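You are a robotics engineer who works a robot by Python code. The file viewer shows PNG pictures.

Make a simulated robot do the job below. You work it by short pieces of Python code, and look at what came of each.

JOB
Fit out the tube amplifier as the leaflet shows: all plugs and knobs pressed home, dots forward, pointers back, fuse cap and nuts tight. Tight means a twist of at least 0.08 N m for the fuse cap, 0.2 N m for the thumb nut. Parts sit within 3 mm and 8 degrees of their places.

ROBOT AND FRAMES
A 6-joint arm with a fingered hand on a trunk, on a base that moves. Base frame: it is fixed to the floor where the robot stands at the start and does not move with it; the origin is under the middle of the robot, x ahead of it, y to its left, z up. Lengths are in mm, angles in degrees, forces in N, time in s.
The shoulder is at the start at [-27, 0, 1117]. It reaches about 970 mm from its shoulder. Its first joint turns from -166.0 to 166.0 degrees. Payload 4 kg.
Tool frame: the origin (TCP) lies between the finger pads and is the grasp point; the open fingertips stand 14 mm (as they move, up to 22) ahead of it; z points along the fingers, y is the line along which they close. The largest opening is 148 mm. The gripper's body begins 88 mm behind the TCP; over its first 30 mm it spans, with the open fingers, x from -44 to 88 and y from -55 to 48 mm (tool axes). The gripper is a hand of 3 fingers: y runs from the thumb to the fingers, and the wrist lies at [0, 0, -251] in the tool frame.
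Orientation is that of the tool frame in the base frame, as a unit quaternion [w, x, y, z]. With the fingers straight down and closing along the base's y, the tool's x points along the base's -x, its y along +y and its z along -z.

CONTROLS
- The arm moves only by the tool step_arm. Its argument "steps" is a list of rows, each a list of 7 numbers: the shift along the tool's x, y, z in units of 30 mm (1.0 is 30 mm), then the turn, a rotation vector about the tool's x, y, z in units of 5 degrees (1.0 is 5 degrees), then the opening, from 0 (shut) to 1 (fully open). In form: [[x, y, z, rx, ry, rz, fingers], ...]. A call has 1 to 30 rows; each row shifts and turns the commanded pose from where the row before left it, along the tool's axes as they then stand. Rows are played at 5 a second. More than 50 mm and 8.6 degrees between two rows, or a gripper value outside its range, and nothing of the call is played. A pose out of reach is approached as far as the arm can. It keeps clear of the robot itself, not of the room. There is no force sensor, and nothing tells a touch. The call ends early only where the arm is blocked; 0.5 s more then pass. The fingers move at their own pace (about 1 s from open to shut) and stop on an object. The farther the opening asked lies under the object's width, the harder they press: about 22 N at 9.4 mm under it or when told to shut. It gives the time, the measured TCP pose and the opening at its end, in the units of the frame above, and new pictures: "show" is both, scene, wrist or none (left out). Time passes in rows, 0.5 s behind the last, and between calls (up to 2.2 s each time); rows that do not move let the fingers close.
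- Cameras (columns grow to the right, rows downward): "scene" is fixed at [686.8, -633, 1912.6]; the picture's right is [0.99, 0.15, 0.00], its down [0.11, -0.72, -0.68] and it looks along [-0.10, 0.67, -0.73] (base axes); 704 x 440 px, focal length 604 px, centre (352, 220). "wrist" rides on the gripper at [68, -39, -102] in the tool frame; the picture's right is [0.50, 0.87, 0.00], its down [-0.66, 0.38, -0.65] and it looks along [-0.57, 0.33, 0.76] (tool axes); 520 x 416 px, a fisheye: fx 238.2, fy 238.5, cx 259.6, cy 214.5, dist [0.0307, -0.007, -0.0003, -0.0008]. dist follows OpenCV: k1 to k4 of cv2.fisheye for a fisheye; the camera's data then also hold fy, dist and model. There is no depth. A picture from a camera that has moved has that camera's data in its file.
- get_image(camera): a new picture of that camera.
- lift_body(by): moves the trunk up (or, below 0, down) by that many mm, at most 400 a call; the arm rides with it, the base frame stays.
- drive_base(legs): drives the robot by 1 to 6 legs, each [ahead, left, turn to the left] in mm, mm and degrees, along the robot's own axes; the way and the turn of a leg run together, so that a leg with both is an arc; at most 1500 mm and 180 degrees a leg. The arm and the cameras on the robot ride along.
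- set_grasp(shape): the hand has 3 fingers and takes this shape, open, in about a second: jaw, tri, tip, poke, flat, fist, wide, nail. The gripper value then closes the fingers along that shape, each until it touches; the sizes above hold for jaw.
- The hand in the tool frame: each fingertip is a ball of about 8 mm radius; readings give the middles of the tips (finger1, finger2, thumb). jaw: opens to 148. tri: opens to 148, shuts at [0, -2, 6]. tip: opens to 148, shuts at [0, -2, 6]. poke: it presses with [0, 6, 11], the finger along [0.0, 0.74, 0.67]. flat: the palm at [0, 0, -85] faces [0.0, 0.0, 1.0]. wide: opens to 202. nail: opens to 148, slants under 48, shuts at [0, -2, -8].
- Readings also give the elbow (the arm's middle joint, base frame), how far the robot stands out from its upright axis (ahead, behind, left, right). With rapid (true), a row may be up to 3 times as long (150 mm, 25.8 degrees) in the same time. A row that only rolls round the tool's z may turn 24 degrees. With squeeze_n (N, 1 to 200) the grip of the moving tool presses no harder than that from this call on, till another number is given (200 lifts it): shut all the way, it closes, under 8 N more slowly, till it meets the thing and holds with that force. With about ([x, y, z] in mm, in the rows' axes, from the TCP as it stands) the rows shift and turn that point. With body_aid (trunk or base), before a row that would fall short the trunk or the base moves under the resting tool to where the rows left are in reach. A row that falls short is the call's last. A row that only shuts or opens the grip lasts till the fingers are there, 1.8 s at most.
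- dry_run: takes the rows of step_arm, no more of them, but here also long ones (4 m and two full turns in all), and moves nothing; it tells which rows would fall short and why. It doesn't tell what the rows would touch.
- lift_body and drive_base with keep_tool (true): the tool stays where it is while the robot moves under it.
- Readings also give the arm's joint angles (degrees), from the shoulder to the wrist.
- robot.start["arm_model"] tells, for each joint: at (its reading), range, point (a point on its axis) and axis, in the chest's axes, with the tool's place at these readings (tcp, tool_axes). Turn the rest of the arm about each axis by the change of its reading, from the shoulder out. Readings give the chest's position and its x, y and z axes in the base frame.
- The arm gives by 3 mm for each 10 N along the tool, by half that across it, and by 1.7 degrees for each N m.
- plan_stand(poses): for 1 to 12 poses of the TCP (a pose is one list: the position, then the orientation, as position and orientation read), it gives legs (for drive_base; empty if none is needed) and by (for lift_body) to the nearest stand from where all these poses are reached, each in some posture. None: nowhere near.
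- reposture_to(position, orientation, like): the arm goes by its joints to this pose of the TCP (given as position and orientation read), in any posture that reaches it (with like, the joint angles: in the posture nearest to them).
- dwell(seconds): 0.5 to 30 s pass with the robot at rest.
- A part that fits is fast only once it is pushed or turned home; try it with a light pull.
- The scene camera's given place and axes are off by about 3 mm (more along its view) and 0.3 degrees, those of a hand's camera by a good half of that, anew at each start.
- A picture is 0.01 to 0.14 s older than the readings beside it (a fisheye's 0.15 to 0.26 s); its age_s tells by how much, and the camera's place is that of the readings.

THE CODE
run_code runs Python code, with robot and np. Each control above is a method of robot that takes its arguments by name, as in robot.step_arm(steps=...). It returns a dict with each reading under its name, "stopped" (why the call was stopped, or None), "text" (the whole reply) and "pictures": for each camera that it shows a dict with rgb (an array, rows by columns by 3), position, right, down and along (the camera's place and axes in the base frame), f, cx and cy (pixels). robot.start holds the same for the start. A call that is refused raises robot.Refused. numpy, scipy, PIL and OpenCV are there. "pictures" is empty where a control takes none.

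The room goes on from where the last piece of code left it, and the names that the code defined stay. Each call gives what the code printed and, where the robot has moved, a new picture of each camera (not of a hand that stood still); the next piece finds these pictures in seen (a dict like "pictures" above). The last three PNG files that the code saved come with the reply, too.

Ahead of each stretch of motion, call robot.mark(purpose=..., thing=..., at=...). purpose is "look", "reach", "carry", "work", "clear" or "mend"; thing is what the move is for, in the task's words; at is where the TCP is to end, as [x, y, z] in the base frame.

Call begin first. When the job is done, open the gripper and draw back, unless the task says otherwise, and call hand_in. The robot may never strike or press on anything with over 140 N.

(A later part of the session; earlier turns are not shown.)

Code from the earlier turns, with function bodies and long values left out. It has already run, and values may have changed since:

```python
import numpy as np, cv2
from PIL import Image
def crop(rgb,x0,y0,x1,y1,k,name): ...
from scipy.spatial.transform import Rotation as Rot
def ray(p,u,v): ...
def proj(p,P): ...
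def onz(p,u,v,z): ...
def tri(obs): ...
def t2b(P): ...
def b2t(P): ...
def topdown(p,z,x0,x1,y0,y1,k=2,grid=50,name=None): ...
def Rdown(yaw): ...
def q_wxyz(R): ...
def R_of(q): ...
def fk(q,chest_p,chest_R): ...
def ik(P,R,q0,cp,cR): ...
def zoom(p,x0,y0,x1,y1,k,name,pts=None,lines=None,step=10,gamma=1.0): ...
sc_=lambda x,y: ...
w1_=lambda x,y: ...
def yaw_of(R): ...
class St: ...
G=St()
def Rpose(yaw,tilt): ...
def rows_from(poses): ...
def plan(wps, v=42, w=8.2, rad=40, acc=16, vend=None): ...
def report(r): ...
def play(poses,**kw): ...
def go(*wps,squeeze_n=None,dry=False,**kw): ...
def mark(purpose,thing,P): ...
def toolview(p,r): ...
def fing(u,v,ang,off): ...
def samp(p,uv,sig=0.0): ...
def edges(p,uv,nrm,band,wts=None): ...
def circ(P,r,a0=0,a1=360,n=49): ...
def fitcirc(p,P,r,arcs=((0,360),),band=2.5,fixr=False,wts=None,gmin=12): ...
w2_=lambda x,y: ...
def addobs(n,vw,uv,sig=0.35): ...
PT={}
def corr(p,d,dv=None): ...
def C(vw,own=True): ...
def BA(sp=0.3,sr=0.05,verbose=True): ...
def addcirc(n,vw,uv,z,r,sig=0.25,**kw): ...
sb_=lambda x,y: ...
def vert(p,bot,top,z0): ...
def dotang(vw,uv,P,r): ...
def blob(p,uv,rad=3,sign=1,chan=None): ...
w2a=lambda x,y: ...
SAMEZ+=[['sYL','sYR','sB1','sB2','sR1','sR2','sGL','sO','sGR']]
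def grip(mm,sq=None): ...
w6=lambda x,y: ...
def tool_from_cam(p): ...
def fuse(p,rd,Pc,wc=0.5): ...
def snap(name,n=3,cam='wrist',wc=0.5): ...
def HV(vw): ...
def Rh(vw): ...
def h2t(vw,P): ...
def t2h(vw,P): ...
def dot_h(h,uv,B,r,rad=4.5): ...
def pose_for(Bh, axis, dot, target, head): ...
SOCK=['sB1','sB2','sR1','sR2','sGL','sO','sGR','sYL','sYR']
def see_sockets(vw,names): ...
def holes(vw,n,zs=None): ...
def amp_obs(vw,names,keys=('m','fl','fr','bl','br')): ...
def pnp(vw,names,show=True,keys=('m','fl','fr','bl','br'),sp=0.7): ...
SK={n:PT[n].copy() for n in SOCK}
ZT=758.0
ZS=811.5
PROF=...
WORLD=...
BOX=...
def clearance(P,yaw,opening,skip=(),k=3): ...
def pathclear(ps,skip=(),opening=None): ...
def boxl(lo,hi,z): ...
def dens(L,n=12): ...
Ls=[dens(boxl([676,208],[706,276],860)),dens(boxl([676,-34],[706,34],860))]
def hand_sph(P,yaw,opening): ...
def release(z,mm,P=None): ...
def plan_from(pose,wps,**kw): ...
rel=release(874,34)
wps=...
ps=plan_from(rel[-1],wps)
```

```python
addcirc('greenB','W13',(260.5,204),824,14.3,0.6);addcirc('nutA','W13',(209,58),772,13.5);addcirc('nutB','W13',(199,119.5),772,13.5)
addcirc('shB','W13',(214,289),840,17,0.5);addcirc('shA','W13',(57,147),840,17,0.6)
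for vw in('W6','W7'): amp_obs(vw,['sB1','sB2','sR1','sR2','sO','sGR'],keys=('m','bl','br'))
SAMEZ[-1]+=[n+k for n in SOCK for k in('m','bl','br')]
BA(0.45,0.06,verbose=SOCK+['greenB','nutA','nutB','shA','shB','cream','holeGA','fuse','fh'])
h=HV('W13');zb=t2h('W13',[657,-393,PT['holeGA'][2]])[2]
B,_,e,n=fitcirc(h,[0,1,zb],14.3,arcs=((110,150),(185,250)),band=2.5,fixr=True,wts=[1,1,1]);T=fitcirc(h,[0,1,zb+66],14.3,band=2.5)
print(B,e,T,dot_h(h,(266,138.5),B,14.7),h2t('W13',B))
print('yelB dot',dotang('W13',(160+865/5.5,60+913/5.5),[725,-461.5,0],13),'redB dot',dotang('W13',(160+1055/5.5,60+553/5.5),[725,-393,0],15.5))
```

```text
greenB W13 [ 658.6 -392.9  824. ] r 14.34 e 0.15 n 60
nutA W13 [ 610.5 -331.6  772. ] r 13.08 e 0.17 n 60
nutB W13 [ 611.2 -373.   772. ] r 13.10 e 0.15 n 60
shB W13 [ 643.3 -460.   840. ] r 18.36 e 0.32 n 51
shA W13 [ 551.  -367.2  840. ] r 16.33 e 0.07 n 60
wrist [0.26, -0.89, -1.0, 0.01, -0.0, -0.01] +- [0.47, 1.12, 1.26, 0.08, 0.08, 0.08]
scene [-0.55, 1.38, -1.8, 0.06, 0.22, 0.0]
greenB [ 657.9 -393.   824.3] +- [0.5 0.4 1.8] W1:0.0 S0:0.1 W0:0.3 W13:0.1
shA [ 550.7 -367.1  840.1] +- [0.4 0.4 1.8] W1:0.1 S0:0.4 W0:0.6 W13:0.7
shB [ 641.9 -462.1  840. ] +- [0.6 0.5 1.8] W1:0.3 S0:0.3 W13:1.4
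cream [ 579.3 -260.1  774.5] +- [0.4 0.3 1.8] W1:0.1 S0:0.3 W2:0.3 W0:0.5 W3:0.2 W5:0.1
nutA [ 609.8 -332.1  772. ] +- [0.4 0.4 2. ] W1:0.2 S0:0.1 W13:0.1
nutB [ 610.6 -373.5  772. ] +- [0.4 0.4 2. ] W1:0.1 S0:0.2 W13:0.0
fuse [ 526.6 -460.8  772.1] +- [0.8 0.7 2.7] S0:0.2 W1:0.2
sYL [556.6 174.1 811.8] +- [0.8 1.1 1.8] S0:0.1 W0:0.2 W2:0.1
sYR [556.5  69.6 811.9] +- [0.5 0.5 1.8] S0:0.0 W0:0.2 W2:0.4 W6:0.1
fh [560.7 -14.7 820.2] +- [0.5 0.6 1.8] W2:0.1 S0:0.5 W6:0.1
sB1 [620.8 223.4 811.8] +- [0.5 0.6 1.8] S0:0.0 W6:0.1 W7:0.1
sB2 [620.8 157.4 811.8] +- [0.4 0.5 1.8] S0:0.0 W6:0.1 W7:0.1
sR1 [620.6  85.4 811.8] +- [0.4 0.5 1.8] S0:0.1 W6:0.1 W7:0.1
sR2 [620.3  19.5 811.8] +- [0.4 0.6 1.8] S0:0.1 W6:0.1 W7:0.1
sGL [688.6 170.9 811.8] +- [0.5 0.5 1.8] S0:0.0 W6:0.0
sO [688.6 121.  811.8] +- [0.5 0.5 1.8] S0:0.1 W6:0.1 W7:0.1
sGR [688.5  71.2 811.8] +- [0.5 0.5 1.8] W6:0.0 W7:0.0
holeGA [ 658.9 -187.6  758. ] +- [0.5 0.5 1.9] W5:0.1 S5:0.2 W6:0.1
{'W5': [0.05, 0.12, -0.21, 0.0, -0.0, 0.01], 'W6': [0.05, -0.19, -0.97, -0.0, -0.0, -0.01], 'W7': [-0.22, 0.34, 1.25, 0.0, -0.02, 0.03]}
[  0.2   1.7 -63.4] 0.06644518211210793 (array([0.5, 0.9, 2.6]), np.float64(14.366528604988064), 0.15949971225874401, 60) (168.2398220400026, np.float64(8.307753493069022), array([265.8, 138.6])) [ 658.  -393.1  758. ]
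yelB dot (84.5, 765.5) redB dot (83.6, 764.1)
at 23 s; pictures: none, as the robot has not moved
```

```python
for n in SOCK:
    SK[n]=PT[n].copy()
    if n+'m' in PT: SK[n]=(PT[n+'m']+[11.85,0,0])*0.4+0.6*((PT[n+'bl']+PT[n+'br'])/2-[5.95,0,0])
SK['sGL']=SK['sO']+(SK['sO']-SK['sGR']);print(SK);ZS=811.8
def holes(vw,n,zs=None):
    c=C(vw);out={}
    for k,dx,dy in [('m',-11.85,0),('fl',-5.45,5.85),('fr',-5.45,-5.85),('bl',5.95,5.8),('br',5.95,-5.8)]:
        uv=proj(c,t2b(SK[n]+[dx,dy,0]));sc=np.linalg.norm(proj(c,t2b(SK[n]+[dx,dy+1,0]))-uv)
        out[k]=blob(c,uv,max(2.6,3.1*sc),-1)
    return out
def Rz(y): return Rot.from_euler('z',y,degrees=True)
def close_at(dh,sq,dz=0,yaw=None):
    P=G.P+Rz(G.yaw).apply([dh[0],dh[1],0])+[0,0,dz];y=G.yaw if yaw is None else yaw;z3=np.zeros(3)
    ps=[(P,y,z3,G.open)] if np.linalg.norm(P-G.P)>0.3 or abs(y-G.yaw)>0.3 or np.any(G.tilt) else []
    r=play(ps+[(P,y,z3,0.0)],squeeze_n=sq);print('tips',r['fingertips'])
close_at([0.2,1.2],22)
wp=pose_for([0.2,0,-61.5],[0,0,1],168.2,SK['sGR']+[0,0,21],179.8);Pt=wp['P']
wps=[dict(z=842,v=14,rad=6),dict(P=[660,-390,975],rad=50),dict(P=[690,-20,975],yaw=0,rad=60),dict(P=Pt+[0,0,55],yaw=wp['yaw'],rad=30),dict(P=Pt,v=22)]
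ps=plan(wps);print(len(ps),pathclear(ps,['greenB'],29));print(np.array([np.r_[p[0],p[1]] for p in ps]))
```

```text
{'sB1': array([621. , 223.6, 811.8]), 'sB2': array([620.6, 157.2, 811.8]), 'sR1': array([620.5,  84.9, 811.8]), 'sR2': array([620.3,  18.7, 811.8]), 'sGL': array([689. , 170.9, 811.8]), 'sO': array([688.8, 120.7, 811.8]), 'sGR': array([688.7,  70.6, 811.8]), 'sYL': array([556.6, 174.1, 811.8]), 'sYR': array([556.5,  69.6, 811.9])}
t 24.5 cmd [ 658.4 -393.2  821.5] -76.0 | meas [ 659.9 -392.6  821.8] -75.78 tilt [-0.08, -0.14] | err [1.5 0.6 0.3] w 24.0 J [28.4, 43.1, 0.0, 93.5, 6.4, 36.3, -17.7] 
tips [[16.1, 9.5, 5.9], [-17.6, 9.7, 5.8], [0.0, -20.3, 6.2]]
19 (13.9, 'shB', [658.0, -393.0, 825.0])
[[ 658.4 -393.2  833.4  -76. ]
 [ 658.5 -393.   852.1  -76. ]
 [ 658.9 -392.1  885.8  -76. ]
 [ 659.4 -391.1  926.8  -76. ]
 [ 661.  -376.3  963.9  -73.1]
 [ 664.2 -338.7  975.   -65.5]
 [ 667.3 -299.6  975.   -57.4]
 [ 670.5 -260.6  975.   -49.4]
 [ 673.7 -221.6  975.   -41.4]
 [ 676.8 -182.5  975.   -33.4]
 [ 680.  -143.5  975.   -25.4]
 [ 683.2 -104.5  975.   -17.3]
 [ 686.3  -65.2  974.8   -9.3]
 [ 688.6  -24.3  971.9   -1.7]
 [ 689.3   16.1  964.6    4.6]
 [ 688.7   54.2  952.3    9.5]
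 [ 688.5   70.1  928.4   11.5]
 [ 688.5   70.5  906.7   11.6]
 [ 688.5   70.5  894.3   11.6]]
at 24 s; pictures: scene, wrist
```

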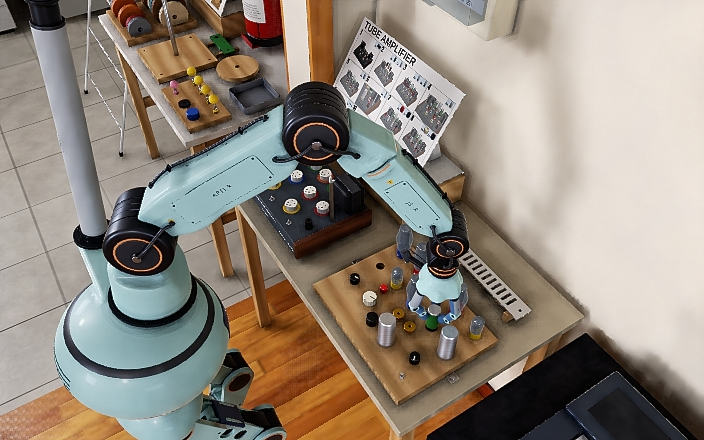

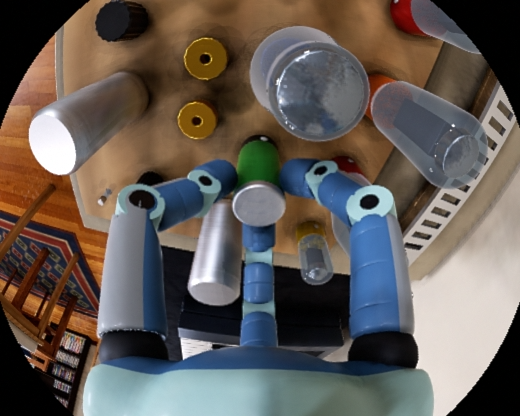

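```python
mark('carry','second green capacitor',Pt);play(ps)
del WORLD['greenB']
W14=snap('W14');S14=snap('S14',2,'scene');pnp('W14',['sB1','sB2','sR1','sR2','sO'])
h=HV('W14');T=fitcirc(h,[0.5,0,4],14.3,band=2.5);print('T',T)
B,_,e,n=fitcirc(h,[0,0,-61.5],14.3,arcs=((110,150),(190,245)),band=2.5,fixr=True,wts=[1,1,1]);print(B,e,n,'bottom-socket',h2t('W14',B)-SK['sGR'],dot_h(h,(264,140),B,14.7))
c=C('W14');print('mark',b2t(onz(c,*blob(c,proj(c,t2b(SK['sGR']+[-11.85,0,0])),2.6,-1),ZS))-SK['sGR'])
print('greenA top',fitcirc(c,SK['sGL']+[0,0,66.2],14.3,band=4)[0]-SK['sGL'])
zoom(c,210,90,420,240,6,'a.png',gamma=0.7,lines=[circ(SK['sGR'],16),circ(h2t('W14',B),14.3),circ(SK['sGL']+[0,0,66.2],14.3)])
```

```text
t 28.8 cmd [688.5  70.5 894.3] 11.6 | meas [687.9  71.  895.2] 11.63 tilt [0.17, 0.3] | err [-0.6  0.5  0.9] w 25.2 J [-21.9, 35.0, 0.0, 93.4, -3.9, 44.3, -47.3] 
W14 meas-cmd [-0.5  0.1  1.2]
pnp W14 [ 0.   0.7 -1. ] [-0.01, 0.01, -0.03] med px 0.10 hand [688.2  71.3 893.9] -cmd [-0.3  0.7 -0.4]
T (array([1.2, 0.3, 4. ]), np.float64(14.57468421384406), 0.12125087044622365, 60)
[  1.6  -0.6 -61.5] 0.06708775984432025 16 bottom-socket [ 0.9  0.6 20.6] (164.38633204199093, np.float64(7.268883516611211), array([264. , 141.1]))
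mark [-11.8   0.   -0. ]
greenA top [ 1.3 -3.3 66.2]
at 29 s; pictures: scene, wrist, a.png
```

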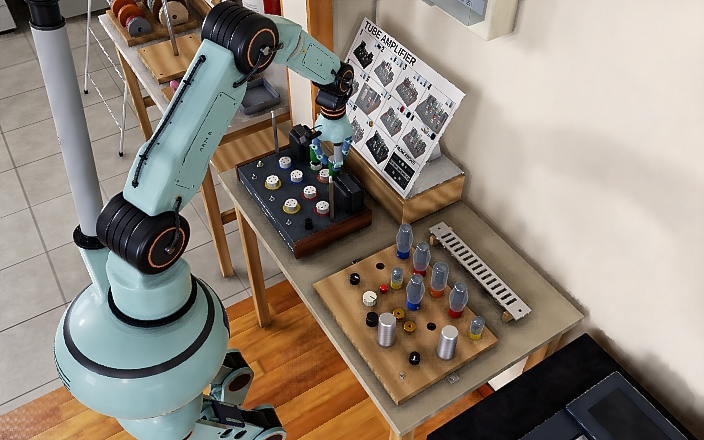

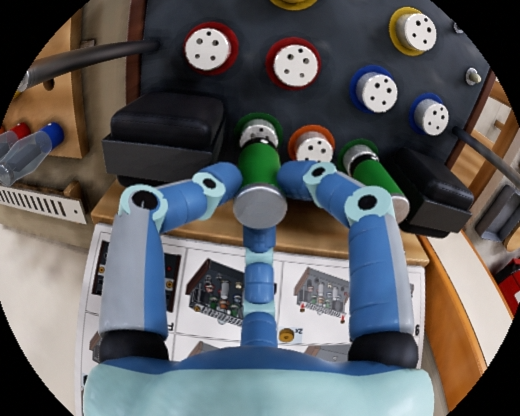

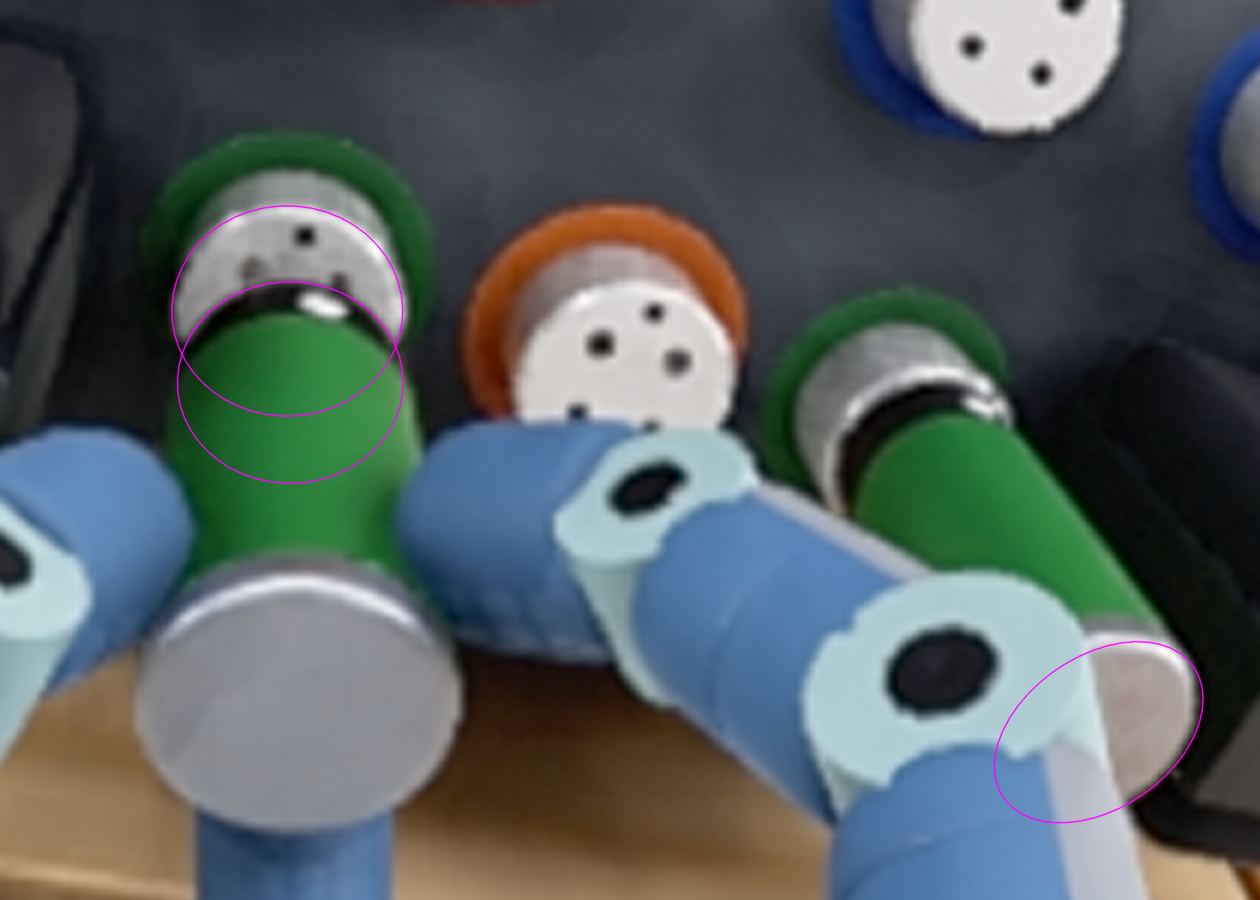

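```python
for vw,zb,dg in(('W3',-63.4,(256,137)),('W5',-61.5,(256,139.5)),('W7',-61.5,(256,139)),('W9',-61,(256,140)),('W13',-63.4,(266,138.5)),('W14',-61.5,(264,141))):
    h=HV(vw);dd=blob(h,dg,4,1);lft=dd[0]<260
    arcs=((115,165),(212,245)) if lft else ((115,142),(192,245))
    Gs,rr,e,n=fitcirc(h,[0.5,0,zb+14.5],14.5,arcs=arcs,band=2,fixr=True,wts=[-1,-1,-1],gmin=8)
    B=fitcirc(h,[0.5,0,zb],14.3,arcs=arcs,band=2,fixr=True,wts=[1,1,1],gmin=8)[0]
    T=fitcirc(h,[0.5,0,zb+66],14.4,band=2.5)[0]
    print(vw,'B',np.round(B[:2],2).tolist(),'sleeve',np.round(Gs[:2],2).tolist(),round(e,2),n,'T',np.round(T[:2],2).tolist(),'dot %.1f %.1f'%(dot_h(h,dg,B,14.7,4)[0],dot_h(h,dg,Gs,14.7,4)[0]))
Image.fromarray(np.hstack([zoom(HV(v),228,122,292,235,9,None,gamma=0.7) for v in('W13','W14')])).save('a.png')
```

```text
W3 B [-0.81, -1.14] sleeve [-2.09, -0.94] 0.15 13 T [-0.69, -0.5] dot 184.8 185.4
W5 B [0.94, -0.52] sleeve [-0.81, -0.37] 0.12 14 T [-0.56, -0.5] dot 185.8 186.1
W7 B [-0.1, -0.45] sleeve [-1.62, -0.41] 0.11 15 T [-0.33, -0.35] dot 187.4 187.4
W9 B [0.93, -0.38] sleeve [-0.75, -0.28] 0.15 15 T [-0.11, -0.04] dot 187.4 187.6
W13 B [0.21, 1.66] sleeve [-1.3, 1.54] 0.07 13 T [0.54, 0.93] dot 168.1 168.0
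W14 B [1.61, -0.6] sleeve [-0.17, -0.29] 0.14 14 T [0.77, 0.3] dot 164.3 165.9
at 29 s; pictures: a.png
```

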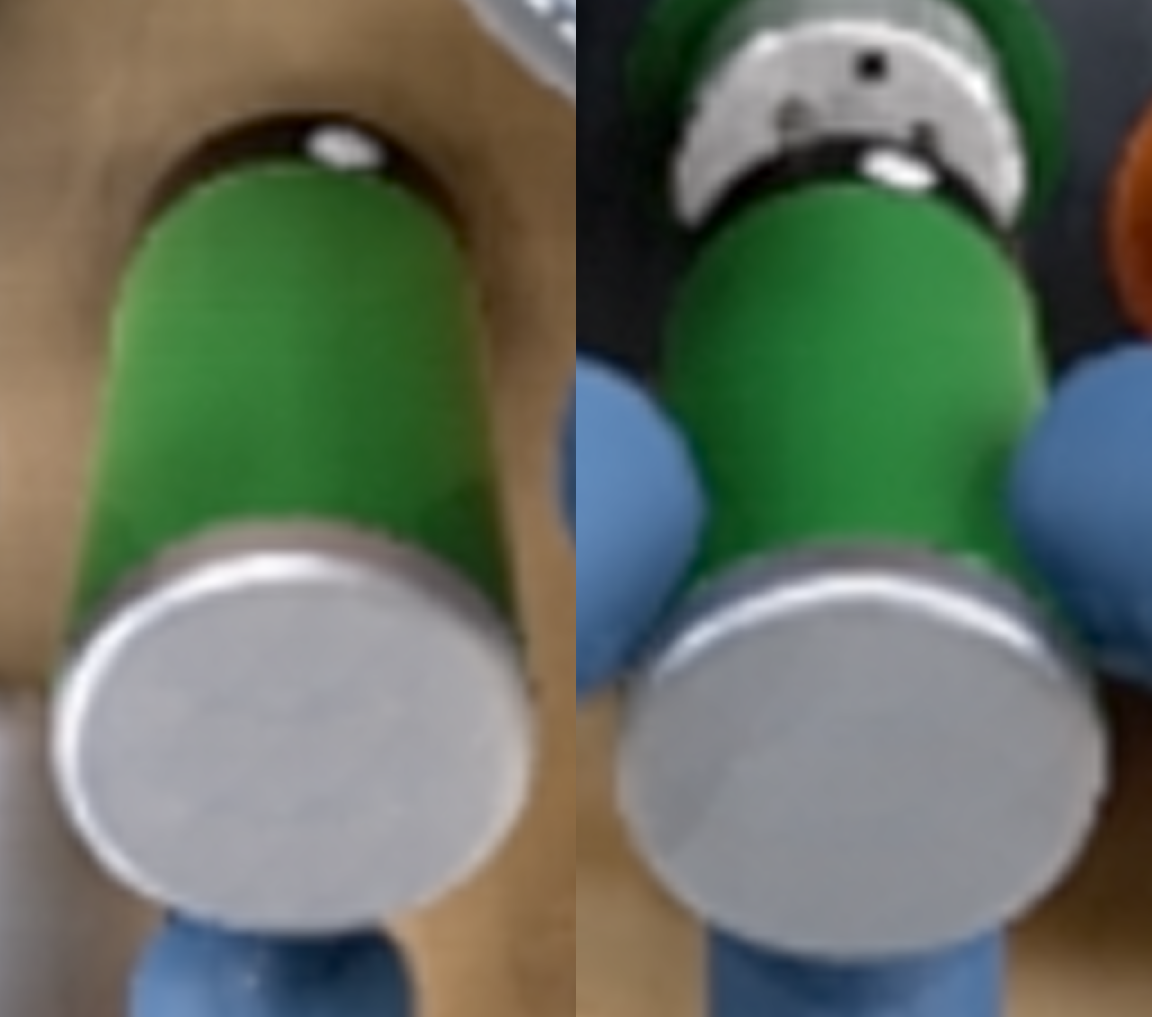

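```python
def lag():
    p=robot.get_image(camera='wrist')['pictures']['wrist'];return fuse(p,G.r,None)['tcpm']-G.P
def prof(vw,sock,angs=(180,150,210),r0=18,r1=9):
    for ang in angs:
        rs=np.arange(r0,r1,-0.5);P=SK[sock]+np.stack([rs*np.cos(np.radians(ang)),rs*np.sin(np.radians(ang)),0*rs],1)
        print(vw,ang,samp(C(vw),proj(C(vw),t2b(P))).mean(1).round().astype(int))
P0=G.P+[-0.7,-0.7,0]
mark('work','second green capacitor',[*P0[:2],871.5])
go(dict(P=P0-[0,0,3],yaw=13.8,v=6,rad=1),dict(z=880,v=5))
L=lag();print('lag',L)
if L[2]<4.5: go(dict(z=863,v=6))
W15=snap('W15',wc=0);pnp('W15',['sB1','sB2','sR1','sR2'])
print(fitcirc(HV('W15'),[1,0,4],14.3,band=3),t2h('W15',SK['sGR']+[0,0,66]));prof('W15','sGR')
Image.fromarray(np.hstack([zoom(HV(v),225,115,292,245,8,None,gamma=0.7) for v in('W14','W15')])).save('a.png')
```

```text
t 30.3 cmd [687.8  69.8 880. ] 13.8 | meas [687.6  70.6 880.8] 13.86 tilt [0.15, -0.21] | err [-0.2  0.8  0.8] w 25.1 J [-21.9, 36.2, 0.0, 94.0, -4.4, 42.2, -49.1] 
lag [-0.3  0.1  0.7]
t 31.2 cmd [687.8  69.8 863. ] 13.8 | meas [688.9  69.6 872.5] 13.86 tilt [0.18, -0.62] | err [ 1.2 -0.3  9.5] w 26.0 J [-21.8, 37.3, 0.0, 93.8, -4.4, 41.1, -49.2] 
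W15 meas-cmd [ 0.9 -0.2  9.3]
pnp W15 [-0.4  0.6 -1.3] [-0.02, 0.0, -0.11] med px 0.11 hand [688.4  70.  871. ] -cmd [0.6 0.2 8. ]
(array([2.9, 0.6, 4. ]), np.float64(14.687871169635788), 0.12307533712265273, 60) [0.5 0.5 6.8]
W15 180 [135 136 138 147 168 185 182 154 108  61  40  59 105 152 178 173 130  66]
W15 150 [107 122 134 160 204 239 235 189 121  58  18   7   7   7  12  26  41  48]
W15 210 [ 87  88  95 125 168 190 176 126  72  35  15   9  10  12  12  12  19  34]
at 31 s; pictures: scene, wrist, a.png
```

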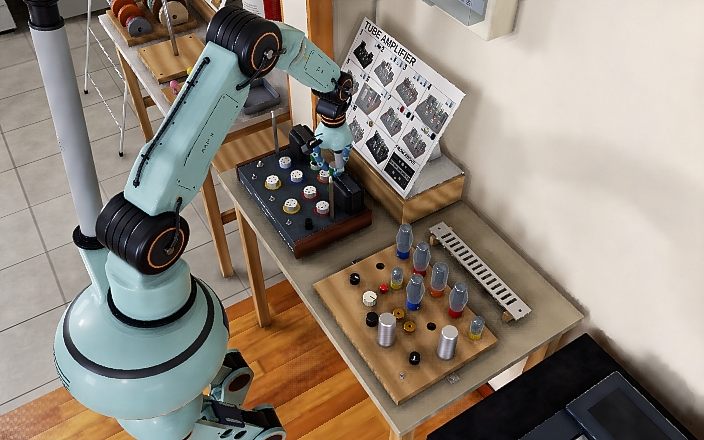

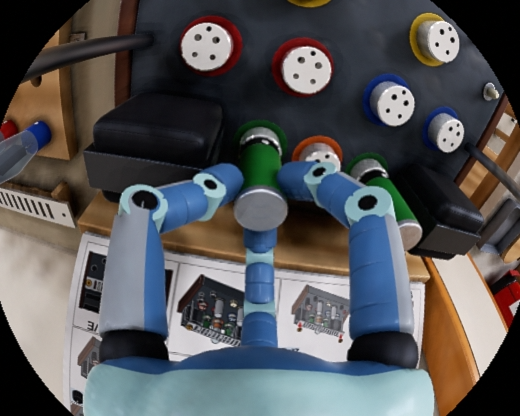

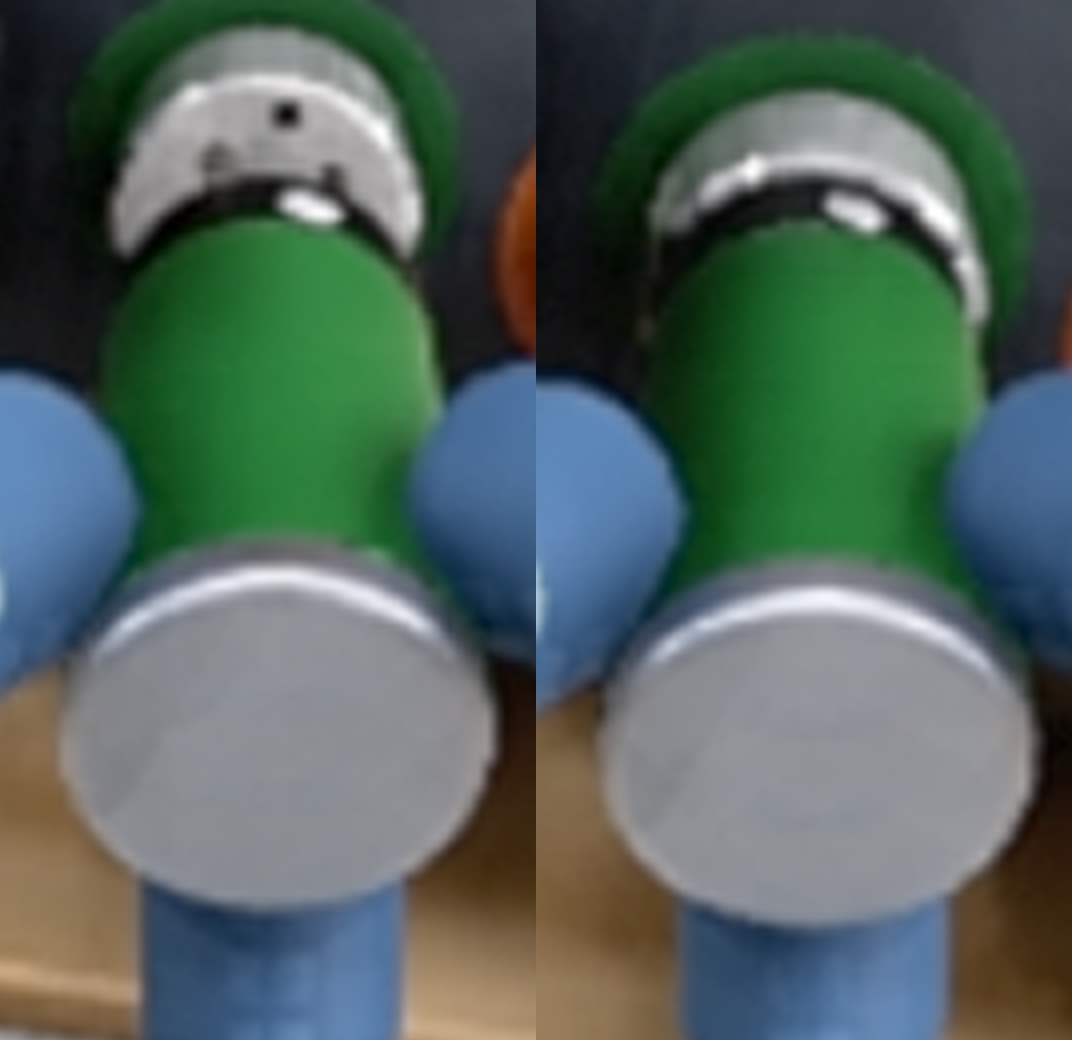

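```python
WORLD['greenB']=('green',[*SK['sGR']])
def sil(p,P,prof_,axis=(0,0,1)):
    o=b2t(p['position']);L=[];R=[];pr_=np.array(prof_,float);zz=np.linspace(pr_[0,0],pr_[-1,0],60);rr=np.interp(zz,pr_[:,0],pr_[:,1]);dr=np.gradient(rr,zz)
    for z,r_,s_ in zip(zz,rr,dr):
        c=np.array(P,float)+np.array(axis)/axis[2]*z;v=o-c;D=np.hypot(*v[:2]);q=(r_+s_*v[2])/D
        if abs(q)<1:
            a0=np.arctan2(v[1],v[0]);da=np.arccos(q)
            L.append(c+r_*np.array([np.cos(a0+da),np.sin(a0+da),0]));R.append(c+r_*np.array([np.cos(a0-da),np.sin(a0-da),0]))
    return [np.array(L),np.array(R)]
def radial_profile(p,P,uvs):
    out=[]
    for uv in uvs:
        o,d=ray(p,*uv);o=b2t(o);d=b2t(d);t=((np.array(P[:2])-o[:2])@d[:2])/(d[:2]@d[:2]);X=o+t*d;out.append((round(X[2]-758,1),round(np.hypot(*(X[:2]-P[:2])),1)))
    return out
GR={'blueA':[726.5,-187.5],'redA':[726.3,-256],'rect':[726.2,-324.5],'redB':[726,-393],'yelB':[725.8,-461.5],'yelA':[658.5,-256],'blueB':[658.2,-324.5]}
def rings(P,pr_): return [circ([*P[:2],(P[2] if len(P)>2 else 758)+z],r_) for z,r_ in pr_]
zoom(C('W13'),350,55,510,215,7,'a.png',gamma=0.7,lines=rings(GR['rect'],[(0,16),(25,16),(40,19),(80,19),(100,10)]))
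zoom(C('W3'),15,45,185,190,7,'b.png',gamma=0.7,lines=rings(GR['redA'],[(0,16),(25,16),(62,21),(88,14),(102,13)]))
zoom(C('W0'),280,270,380,340,11,'c.png',gamma=0.7,lines=rings(GR['redA'],[(0,16),(25,16),(62,21),(88,14),(102,13)])+rings(GR['blueB'],[(0,16),(25,16),(62,21),(88,14),(102,13)])+rings(GR['yelA'],[(0,13),(15,13),(50,13),(62,5)]))
for n,vw,uv in [('rect','S0',(365+601/9,215+707/9)),('blueA','S0',(365+297/9,215+360/9)),('blueA','W1',w1_(845,950)),('blueA','W2',(200+44/7,10+860/7)),('redA','W3',(163.1,77)),('blueB','S0',(365+477/9,215+835/9)),('yelA','S0',(365+318/9,215+647/9)),('rect','W2',w2_(411,14))]:
    print(n,vw,dotang(vw,uv,np.r_[GR[n],0],13.5 if n[0]=='y' else 16))
```

```text
rect S0 (-177.0, 766.3)
blueA S0 (-174.8, 767.9)
blueA W1 (-177.2, 767.5)
blueA W2 (-174.1, 769.3)
redA W3 (-177.4, 768.2)
blueB S0 (-87.6, 766.7)
yelA S0 (-82.2, 764.6)
rect W2 (-179.7, 768.7)
at 31 s; pictures: a.png, b.png, c.png
```

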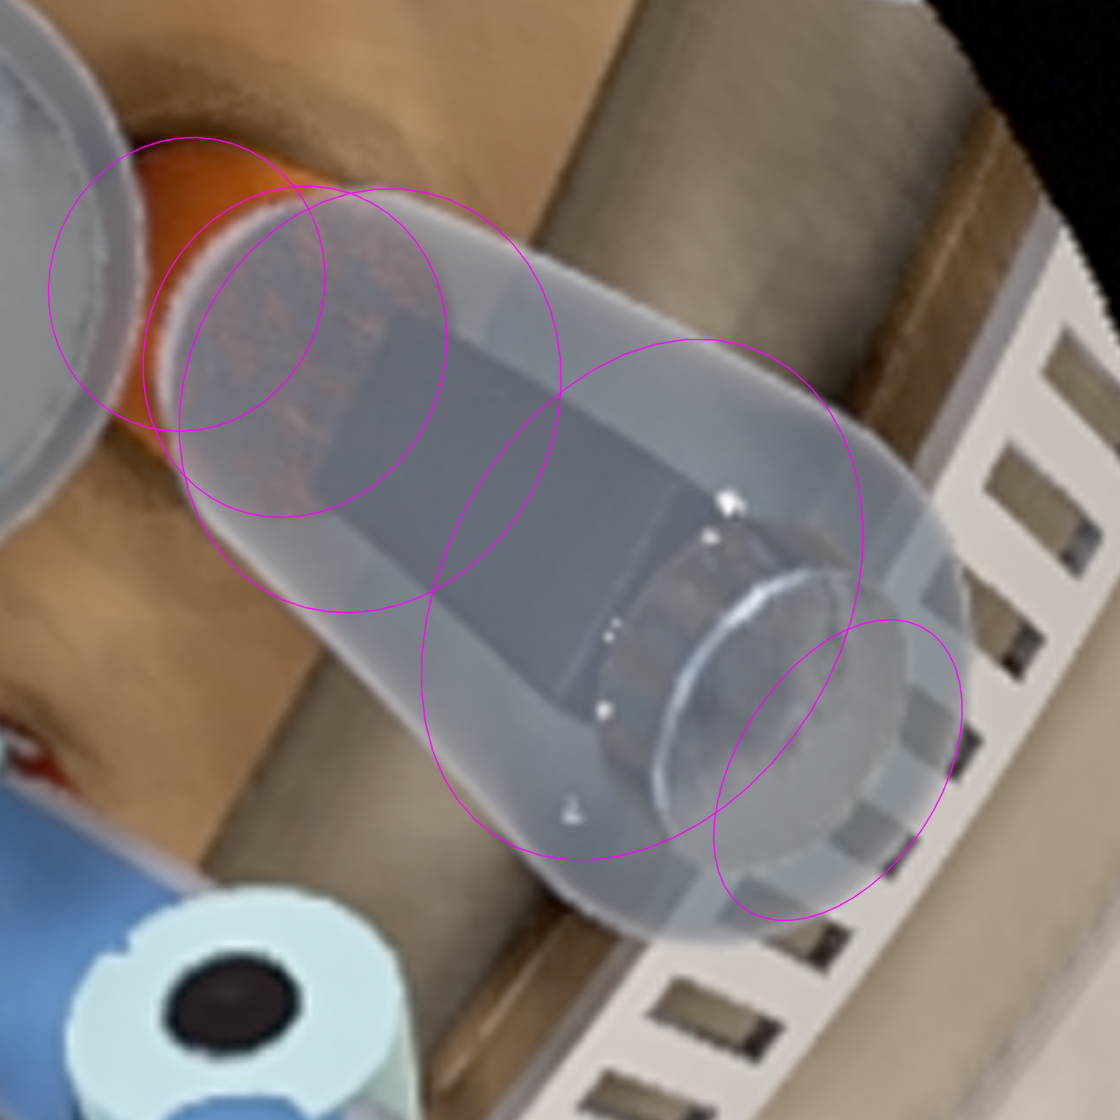

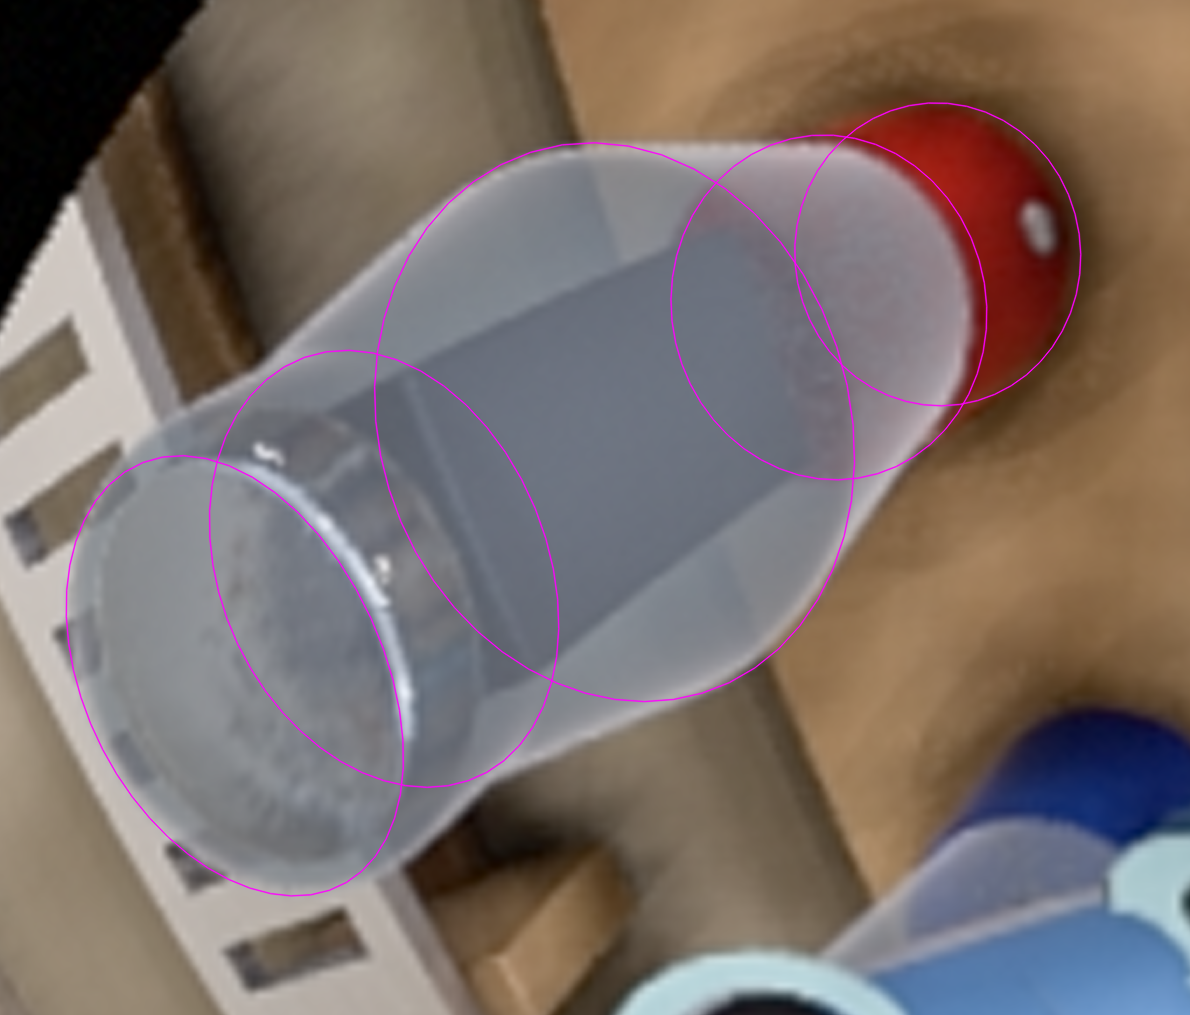

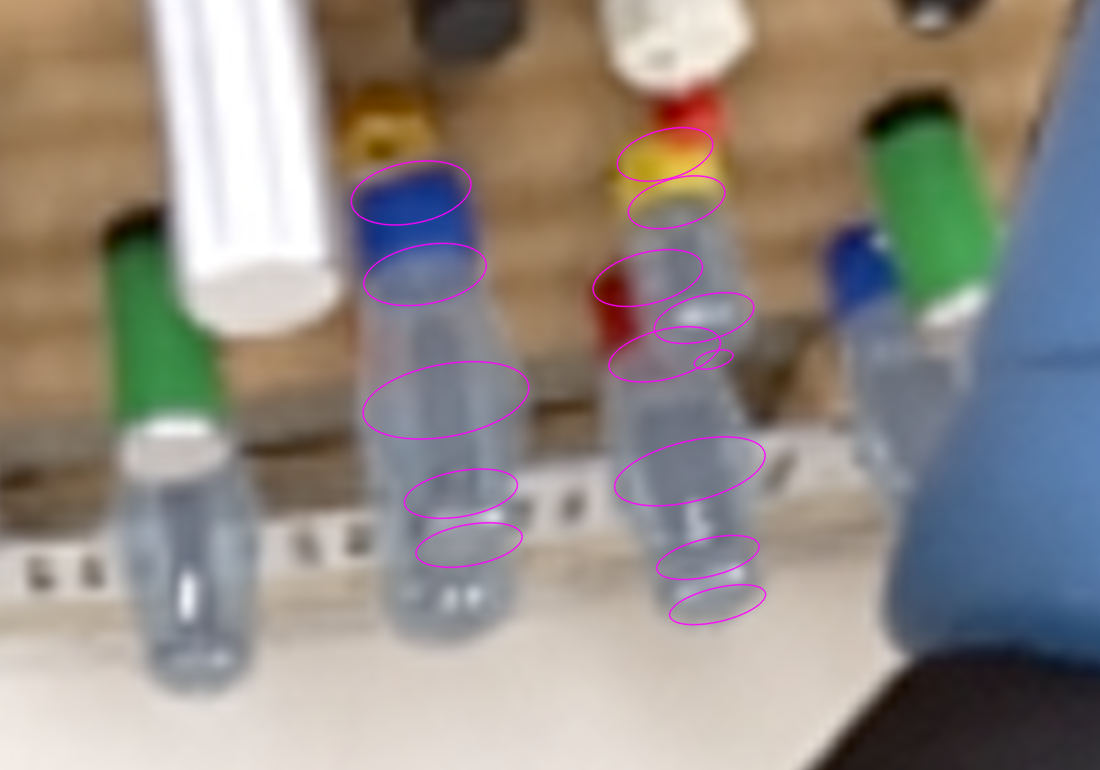

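```python
PROF['tube']=[(0,16),(26,16),(62,21),(88,14),(99,14),(106,8)];PROF['rect']=[(0,16),(26,16),(36,19),(88,19),(102,9)]
for n in GR: WORLD[n]=(WORLD[n][0],[*GR[n],ZT])
Z3=[0,0,0]
def transfer(rel,name_from,name_to,wps,skip,opening=None,run=True,minc=3):
    ps=plan_from(rel[-1],wps);sv=(G.P,G.yaw,G.tilt,G.open);G.P,G.yaw,G.tilt,G.open=ps[1]
    c=pathclear(ps[2:],skip,opening);G.P,G.yaw,G.tilt,G.open=sv;print(len(ps),'rows, clearance',c)
    if not run or c[0]<minc: print('NOT RUN');return ps
    mark('clear',name_from,rel[-1][0]);play(rel);mark('reach',name_to,ps[-1][0]);play(ps)
Pg=np.r_[GR['rect'],843]
transfer(release(873,34),'second green capacitor','rectifier tube',[dict(z=892,v=20,rad=8),dict(P=[690,70,950],open=50,rad=45),dict(P=[*Pg[:2],950],yaw=2,rad=60),dict(P=Pg+[0,0,35],rad=10),dict(P=Pg,v=20)],['greenB','rect','trR'])
W16=snap('W16');h=HV('W16');zb=t2h('W16',[*GR['rect'],ZT])[2]
B,rr,e,n=fitcirc(h,[0,0,zb],15.5,arcs=((110,165),(195,250)),band=2.5,gmin=6);print(B,rr,e,n)
zoom(h,205,105,315,265,7,'a.png',gamma=0.75,lines=rings([0,0,zb],[(0,15.5),(26,15.5),(36,19),(88,19)]))
```

```text
16 rows, clearance (11.0, 'redB', [726.0, -324.0, 843.0])
t 32.1 cmd [687.8  69.8 873. ] 13.8 | meas [688.4  70.8 873.5] 13.72 tilt [0.05, -0.16] | err [0.7 1.  0.5] w 31.3 J [-21.8, 37.0, 0.0, 93.9, -4.6, 41.6, -49.0] 
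t 35.7 cmd [ 726.2 -324.5  843. ] 2.0 | meas [ 725.6 -324.3  842.5] 2.34 tilt [-0.19, 0.13] | err [-0.6  0.2 -0.5] w 51.0 J [19.3, 44.2, 0.0, 85.0, 3.6, 43.4, -84.3] 
W16 meas-cmd [-0.4 -0.1 -0.8]
[  0.9  -0.1 -84.6] 16.042066691503646 0.12595485709391524 20
at 36 s; pictures: scene, wrist, a.png
```

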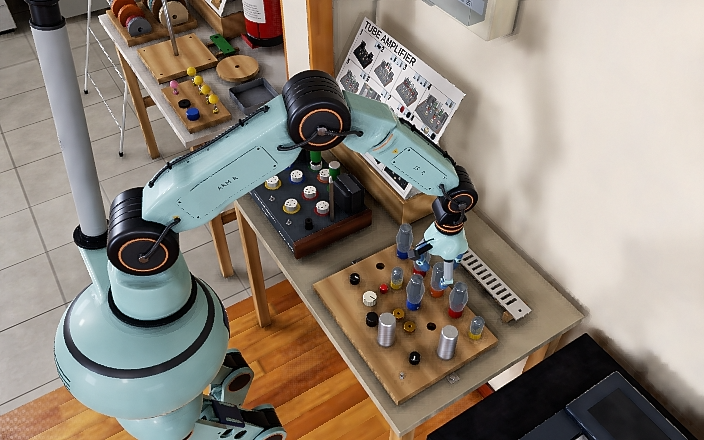

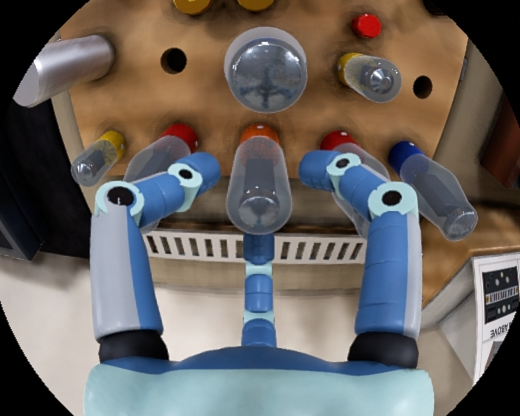

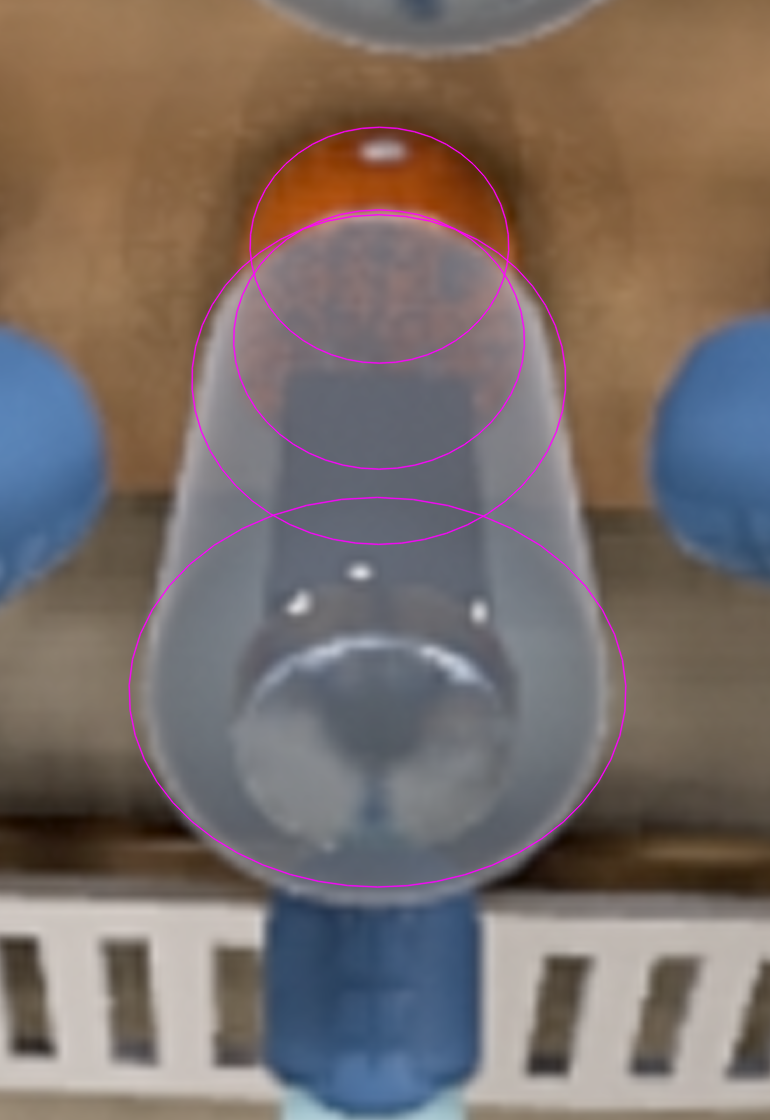

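```python
TK={'rect':dict(rb=15.8,ring=(26.5,15.3),top=(90,17.2),zd=9.5),'tube':dict(rb=15.8,ring=(26.5,15.3),top=(99,14),zd=9.5)}
def meas(vw,kind,zb,dot0=180,g=(0.5,0),show=None):
    h=HV(vw);K=TK[kind];rb=K['rb']
    uv=proj(h,t2b([g[0]+rb*np.cos(np.radians(dot0)),g[1]+rb*np.sin(np.radians(dot0)),zb+K['zd']]))
    arcs=[(a,a+1) for a in range(112,250,6) if abs(a-dot0)>17]
    B,_,e,n=fitcirc(h,[*g,zb],rb,arcs=arcs,band=2.2,fixr=True,gmin=6)
    Rg,_,e2,n2=fitcirc(h,[*g,zb+K['ring'][0]],K['ring'][1],arcs=((125,240),),band=2.5,fixr=True,wts=[-1,-1,-1],gmin=6)
    T,rt,e3,n3=fitcirc(h,[*g,zb+K['top'][0]],K['top'][1],arcs=((-105,108),),band=3,gmin=6)
    uv=proj(h,t2b([Rg[0]+rb*np.cos(np.radians(dot0)),Rg[1]+rb*np.sin(np.radians(dot0)),zb+K['zd']]))
    ang,zd,b=dot_h(h,uv,B,rb+0.3,3.6);ang2=dot_h(h,uv,Rg,rb+0.3,3.6)[0];Dp=b2t(onz(h,*b,zb+K['zd']))
    f=lambda v:np.round(v[:2],2).tolist()
    print(vw,'B',f(B),'%.2f/%d'%(e,n),'ring',f(Rg),'%.2f'%e2,'T',f(T),'r %.2f %.2f'%(rt,e3),'dot %.1f %.1f z %.1f'%(ang,ang2,zd),f(Dp))
    if show: zoom(h,205,100,315,260,7,show,gamma=0.75,lines=[circ(B,rb,100,260),circ(Rg,K['ring'][1],110,250),circ(T,rt,-110,110)],pts=[Dp])
    return dict(B=B,ring=Rg,T=T,rt=rt,dot=ang,dot2=ang2,D=Dp,zb=zb)
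REF=meas('W16','rect',zb,180,show='a.png')
def carry(name,wps,skip,opening,held=None,minc=3):
    ps=plan(wps);c=pathclear(ps,skip,opening);print(len(ps),'rows, clearance',c)
    if held:
        rr,ln_=held;m=(1e9,)
        pts=[G.P]+[p[0] for p in ps]
        for a,b in zip(pts[:-1],pts[1:]):
            for t in(0.25,0.5,0.75,1):
                P=a*(1-t)+b*t
                for n,(kind,Q) in WORLD.items():
                    if n in skip or kind=='sock': continue
                    pr_=np.array(PROF[kind]);d=max(np.hypot(*(P[:2]-Q[:2]))-rr-pr_[:,1].max(),P[2]-ln_-Q[2]-pr_[-1,0]);m=min(m,(round(d,1),n))
                for n in('trL','trR'):
                    lo,hi=BOX[n];d=max(np.linalg.norm(np.maximum(np.maximum(np.array(lo[:2])-P[:2],P[:2]-hi[:2]),0))-rr,P[2]-ln_-hi[2]);m=min(m,(round(d,1),n))
        print('held clearance',m);c=min(c,m)
    if c[0]<minc: print('NOT RUN');raise RuntimeError('clearance')
    mark('carry',name,ps[-1][0]);play(ps)
close_at([0.5,-0.1],20)
wp=pose_for([0.5,0,zb+2],[0,0,1],REF['dot'],SK['sO']+[0,0,21],179.8);Pt=wp['P']
carry('rectifier tube',[dict(z=864,v=14,rad=6),dict(P=[722,-322,1000],rad=45),dict(P=[*Pt[:2],1000],yaw=wp['yaw'],rad=30),dict(z=Pt[2]+30,rad=5),dict(P=Pt,v=22)],['rect'],37,(19,100))
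del WORLD['rect']
W17=snap('W17');pnp('W17',['sB1','sB2','sR1','sR2']);M=meas('W17','rect',zb+2,REF['dot'],show='b.png');print('bottom-socket',h2t('W17',M['B'])-SK['sO'])
```

```text
W16 B [0.58, -0.16] 0.19/17 ring [-0.61, -0.08] 0.18 T [1.91, -0.11] r 17.12 0.23 dot 178.6 178.9 z 8.5 [-15.89, 0.23]
t 37.2 cmd [ 726.7 -324.6  843. ] 2.0 | meas [ 726.1 -324.5  842.6] 2.34 tilt [-0.19, 0.13] | err [-0.6  0.1 -0.4] w 34.0 J [19.3, 44.2, 0.0, 84.9, 3.6, 43.5, -84.3] 
tips [[19.0, 10.9, 5.5], [-19.7, 11.1, 5.5], [-0.1, -24.0, 5.4]]
19 rows, clearance (13.9, 'redB', [727.0, -325.0, 847.0])
held clearance (np.float64(9.3), 'greenB')
t 41.5 cmd [688.3 120.7 915.4] 1.2 | meas [687.7 122.1 913.5] 1.19 tilt [0.09, -0.07] | err [-0.6  1.4 -1.9] w 33.7 J [-27.0, 35.9, 0.0, 88.2, -4.9, 48.8, -31.4] 
W17 meas-cmd [-0.8  0.6 -1.5]
pnp W17 [-0.3  0.3 -1.1] [0.01, 0.03, -0.03] med px 0.08 hand [687.6 121.3 913.6] -cmd [-0.7  0.6 -1.9]
W17 B [0.92, -0.35] 0.08/18 ring [-0.41, -0.09] 0.18 T [2.64, -1.49] r 17.63 0.38 dot 177.3 178.3 z 7.5 [-15.88, 0.39]
bottom-socket [-0.3  0.3 19.1]
at 41 s; pictures: scene, wrist, a.png, b.png
```

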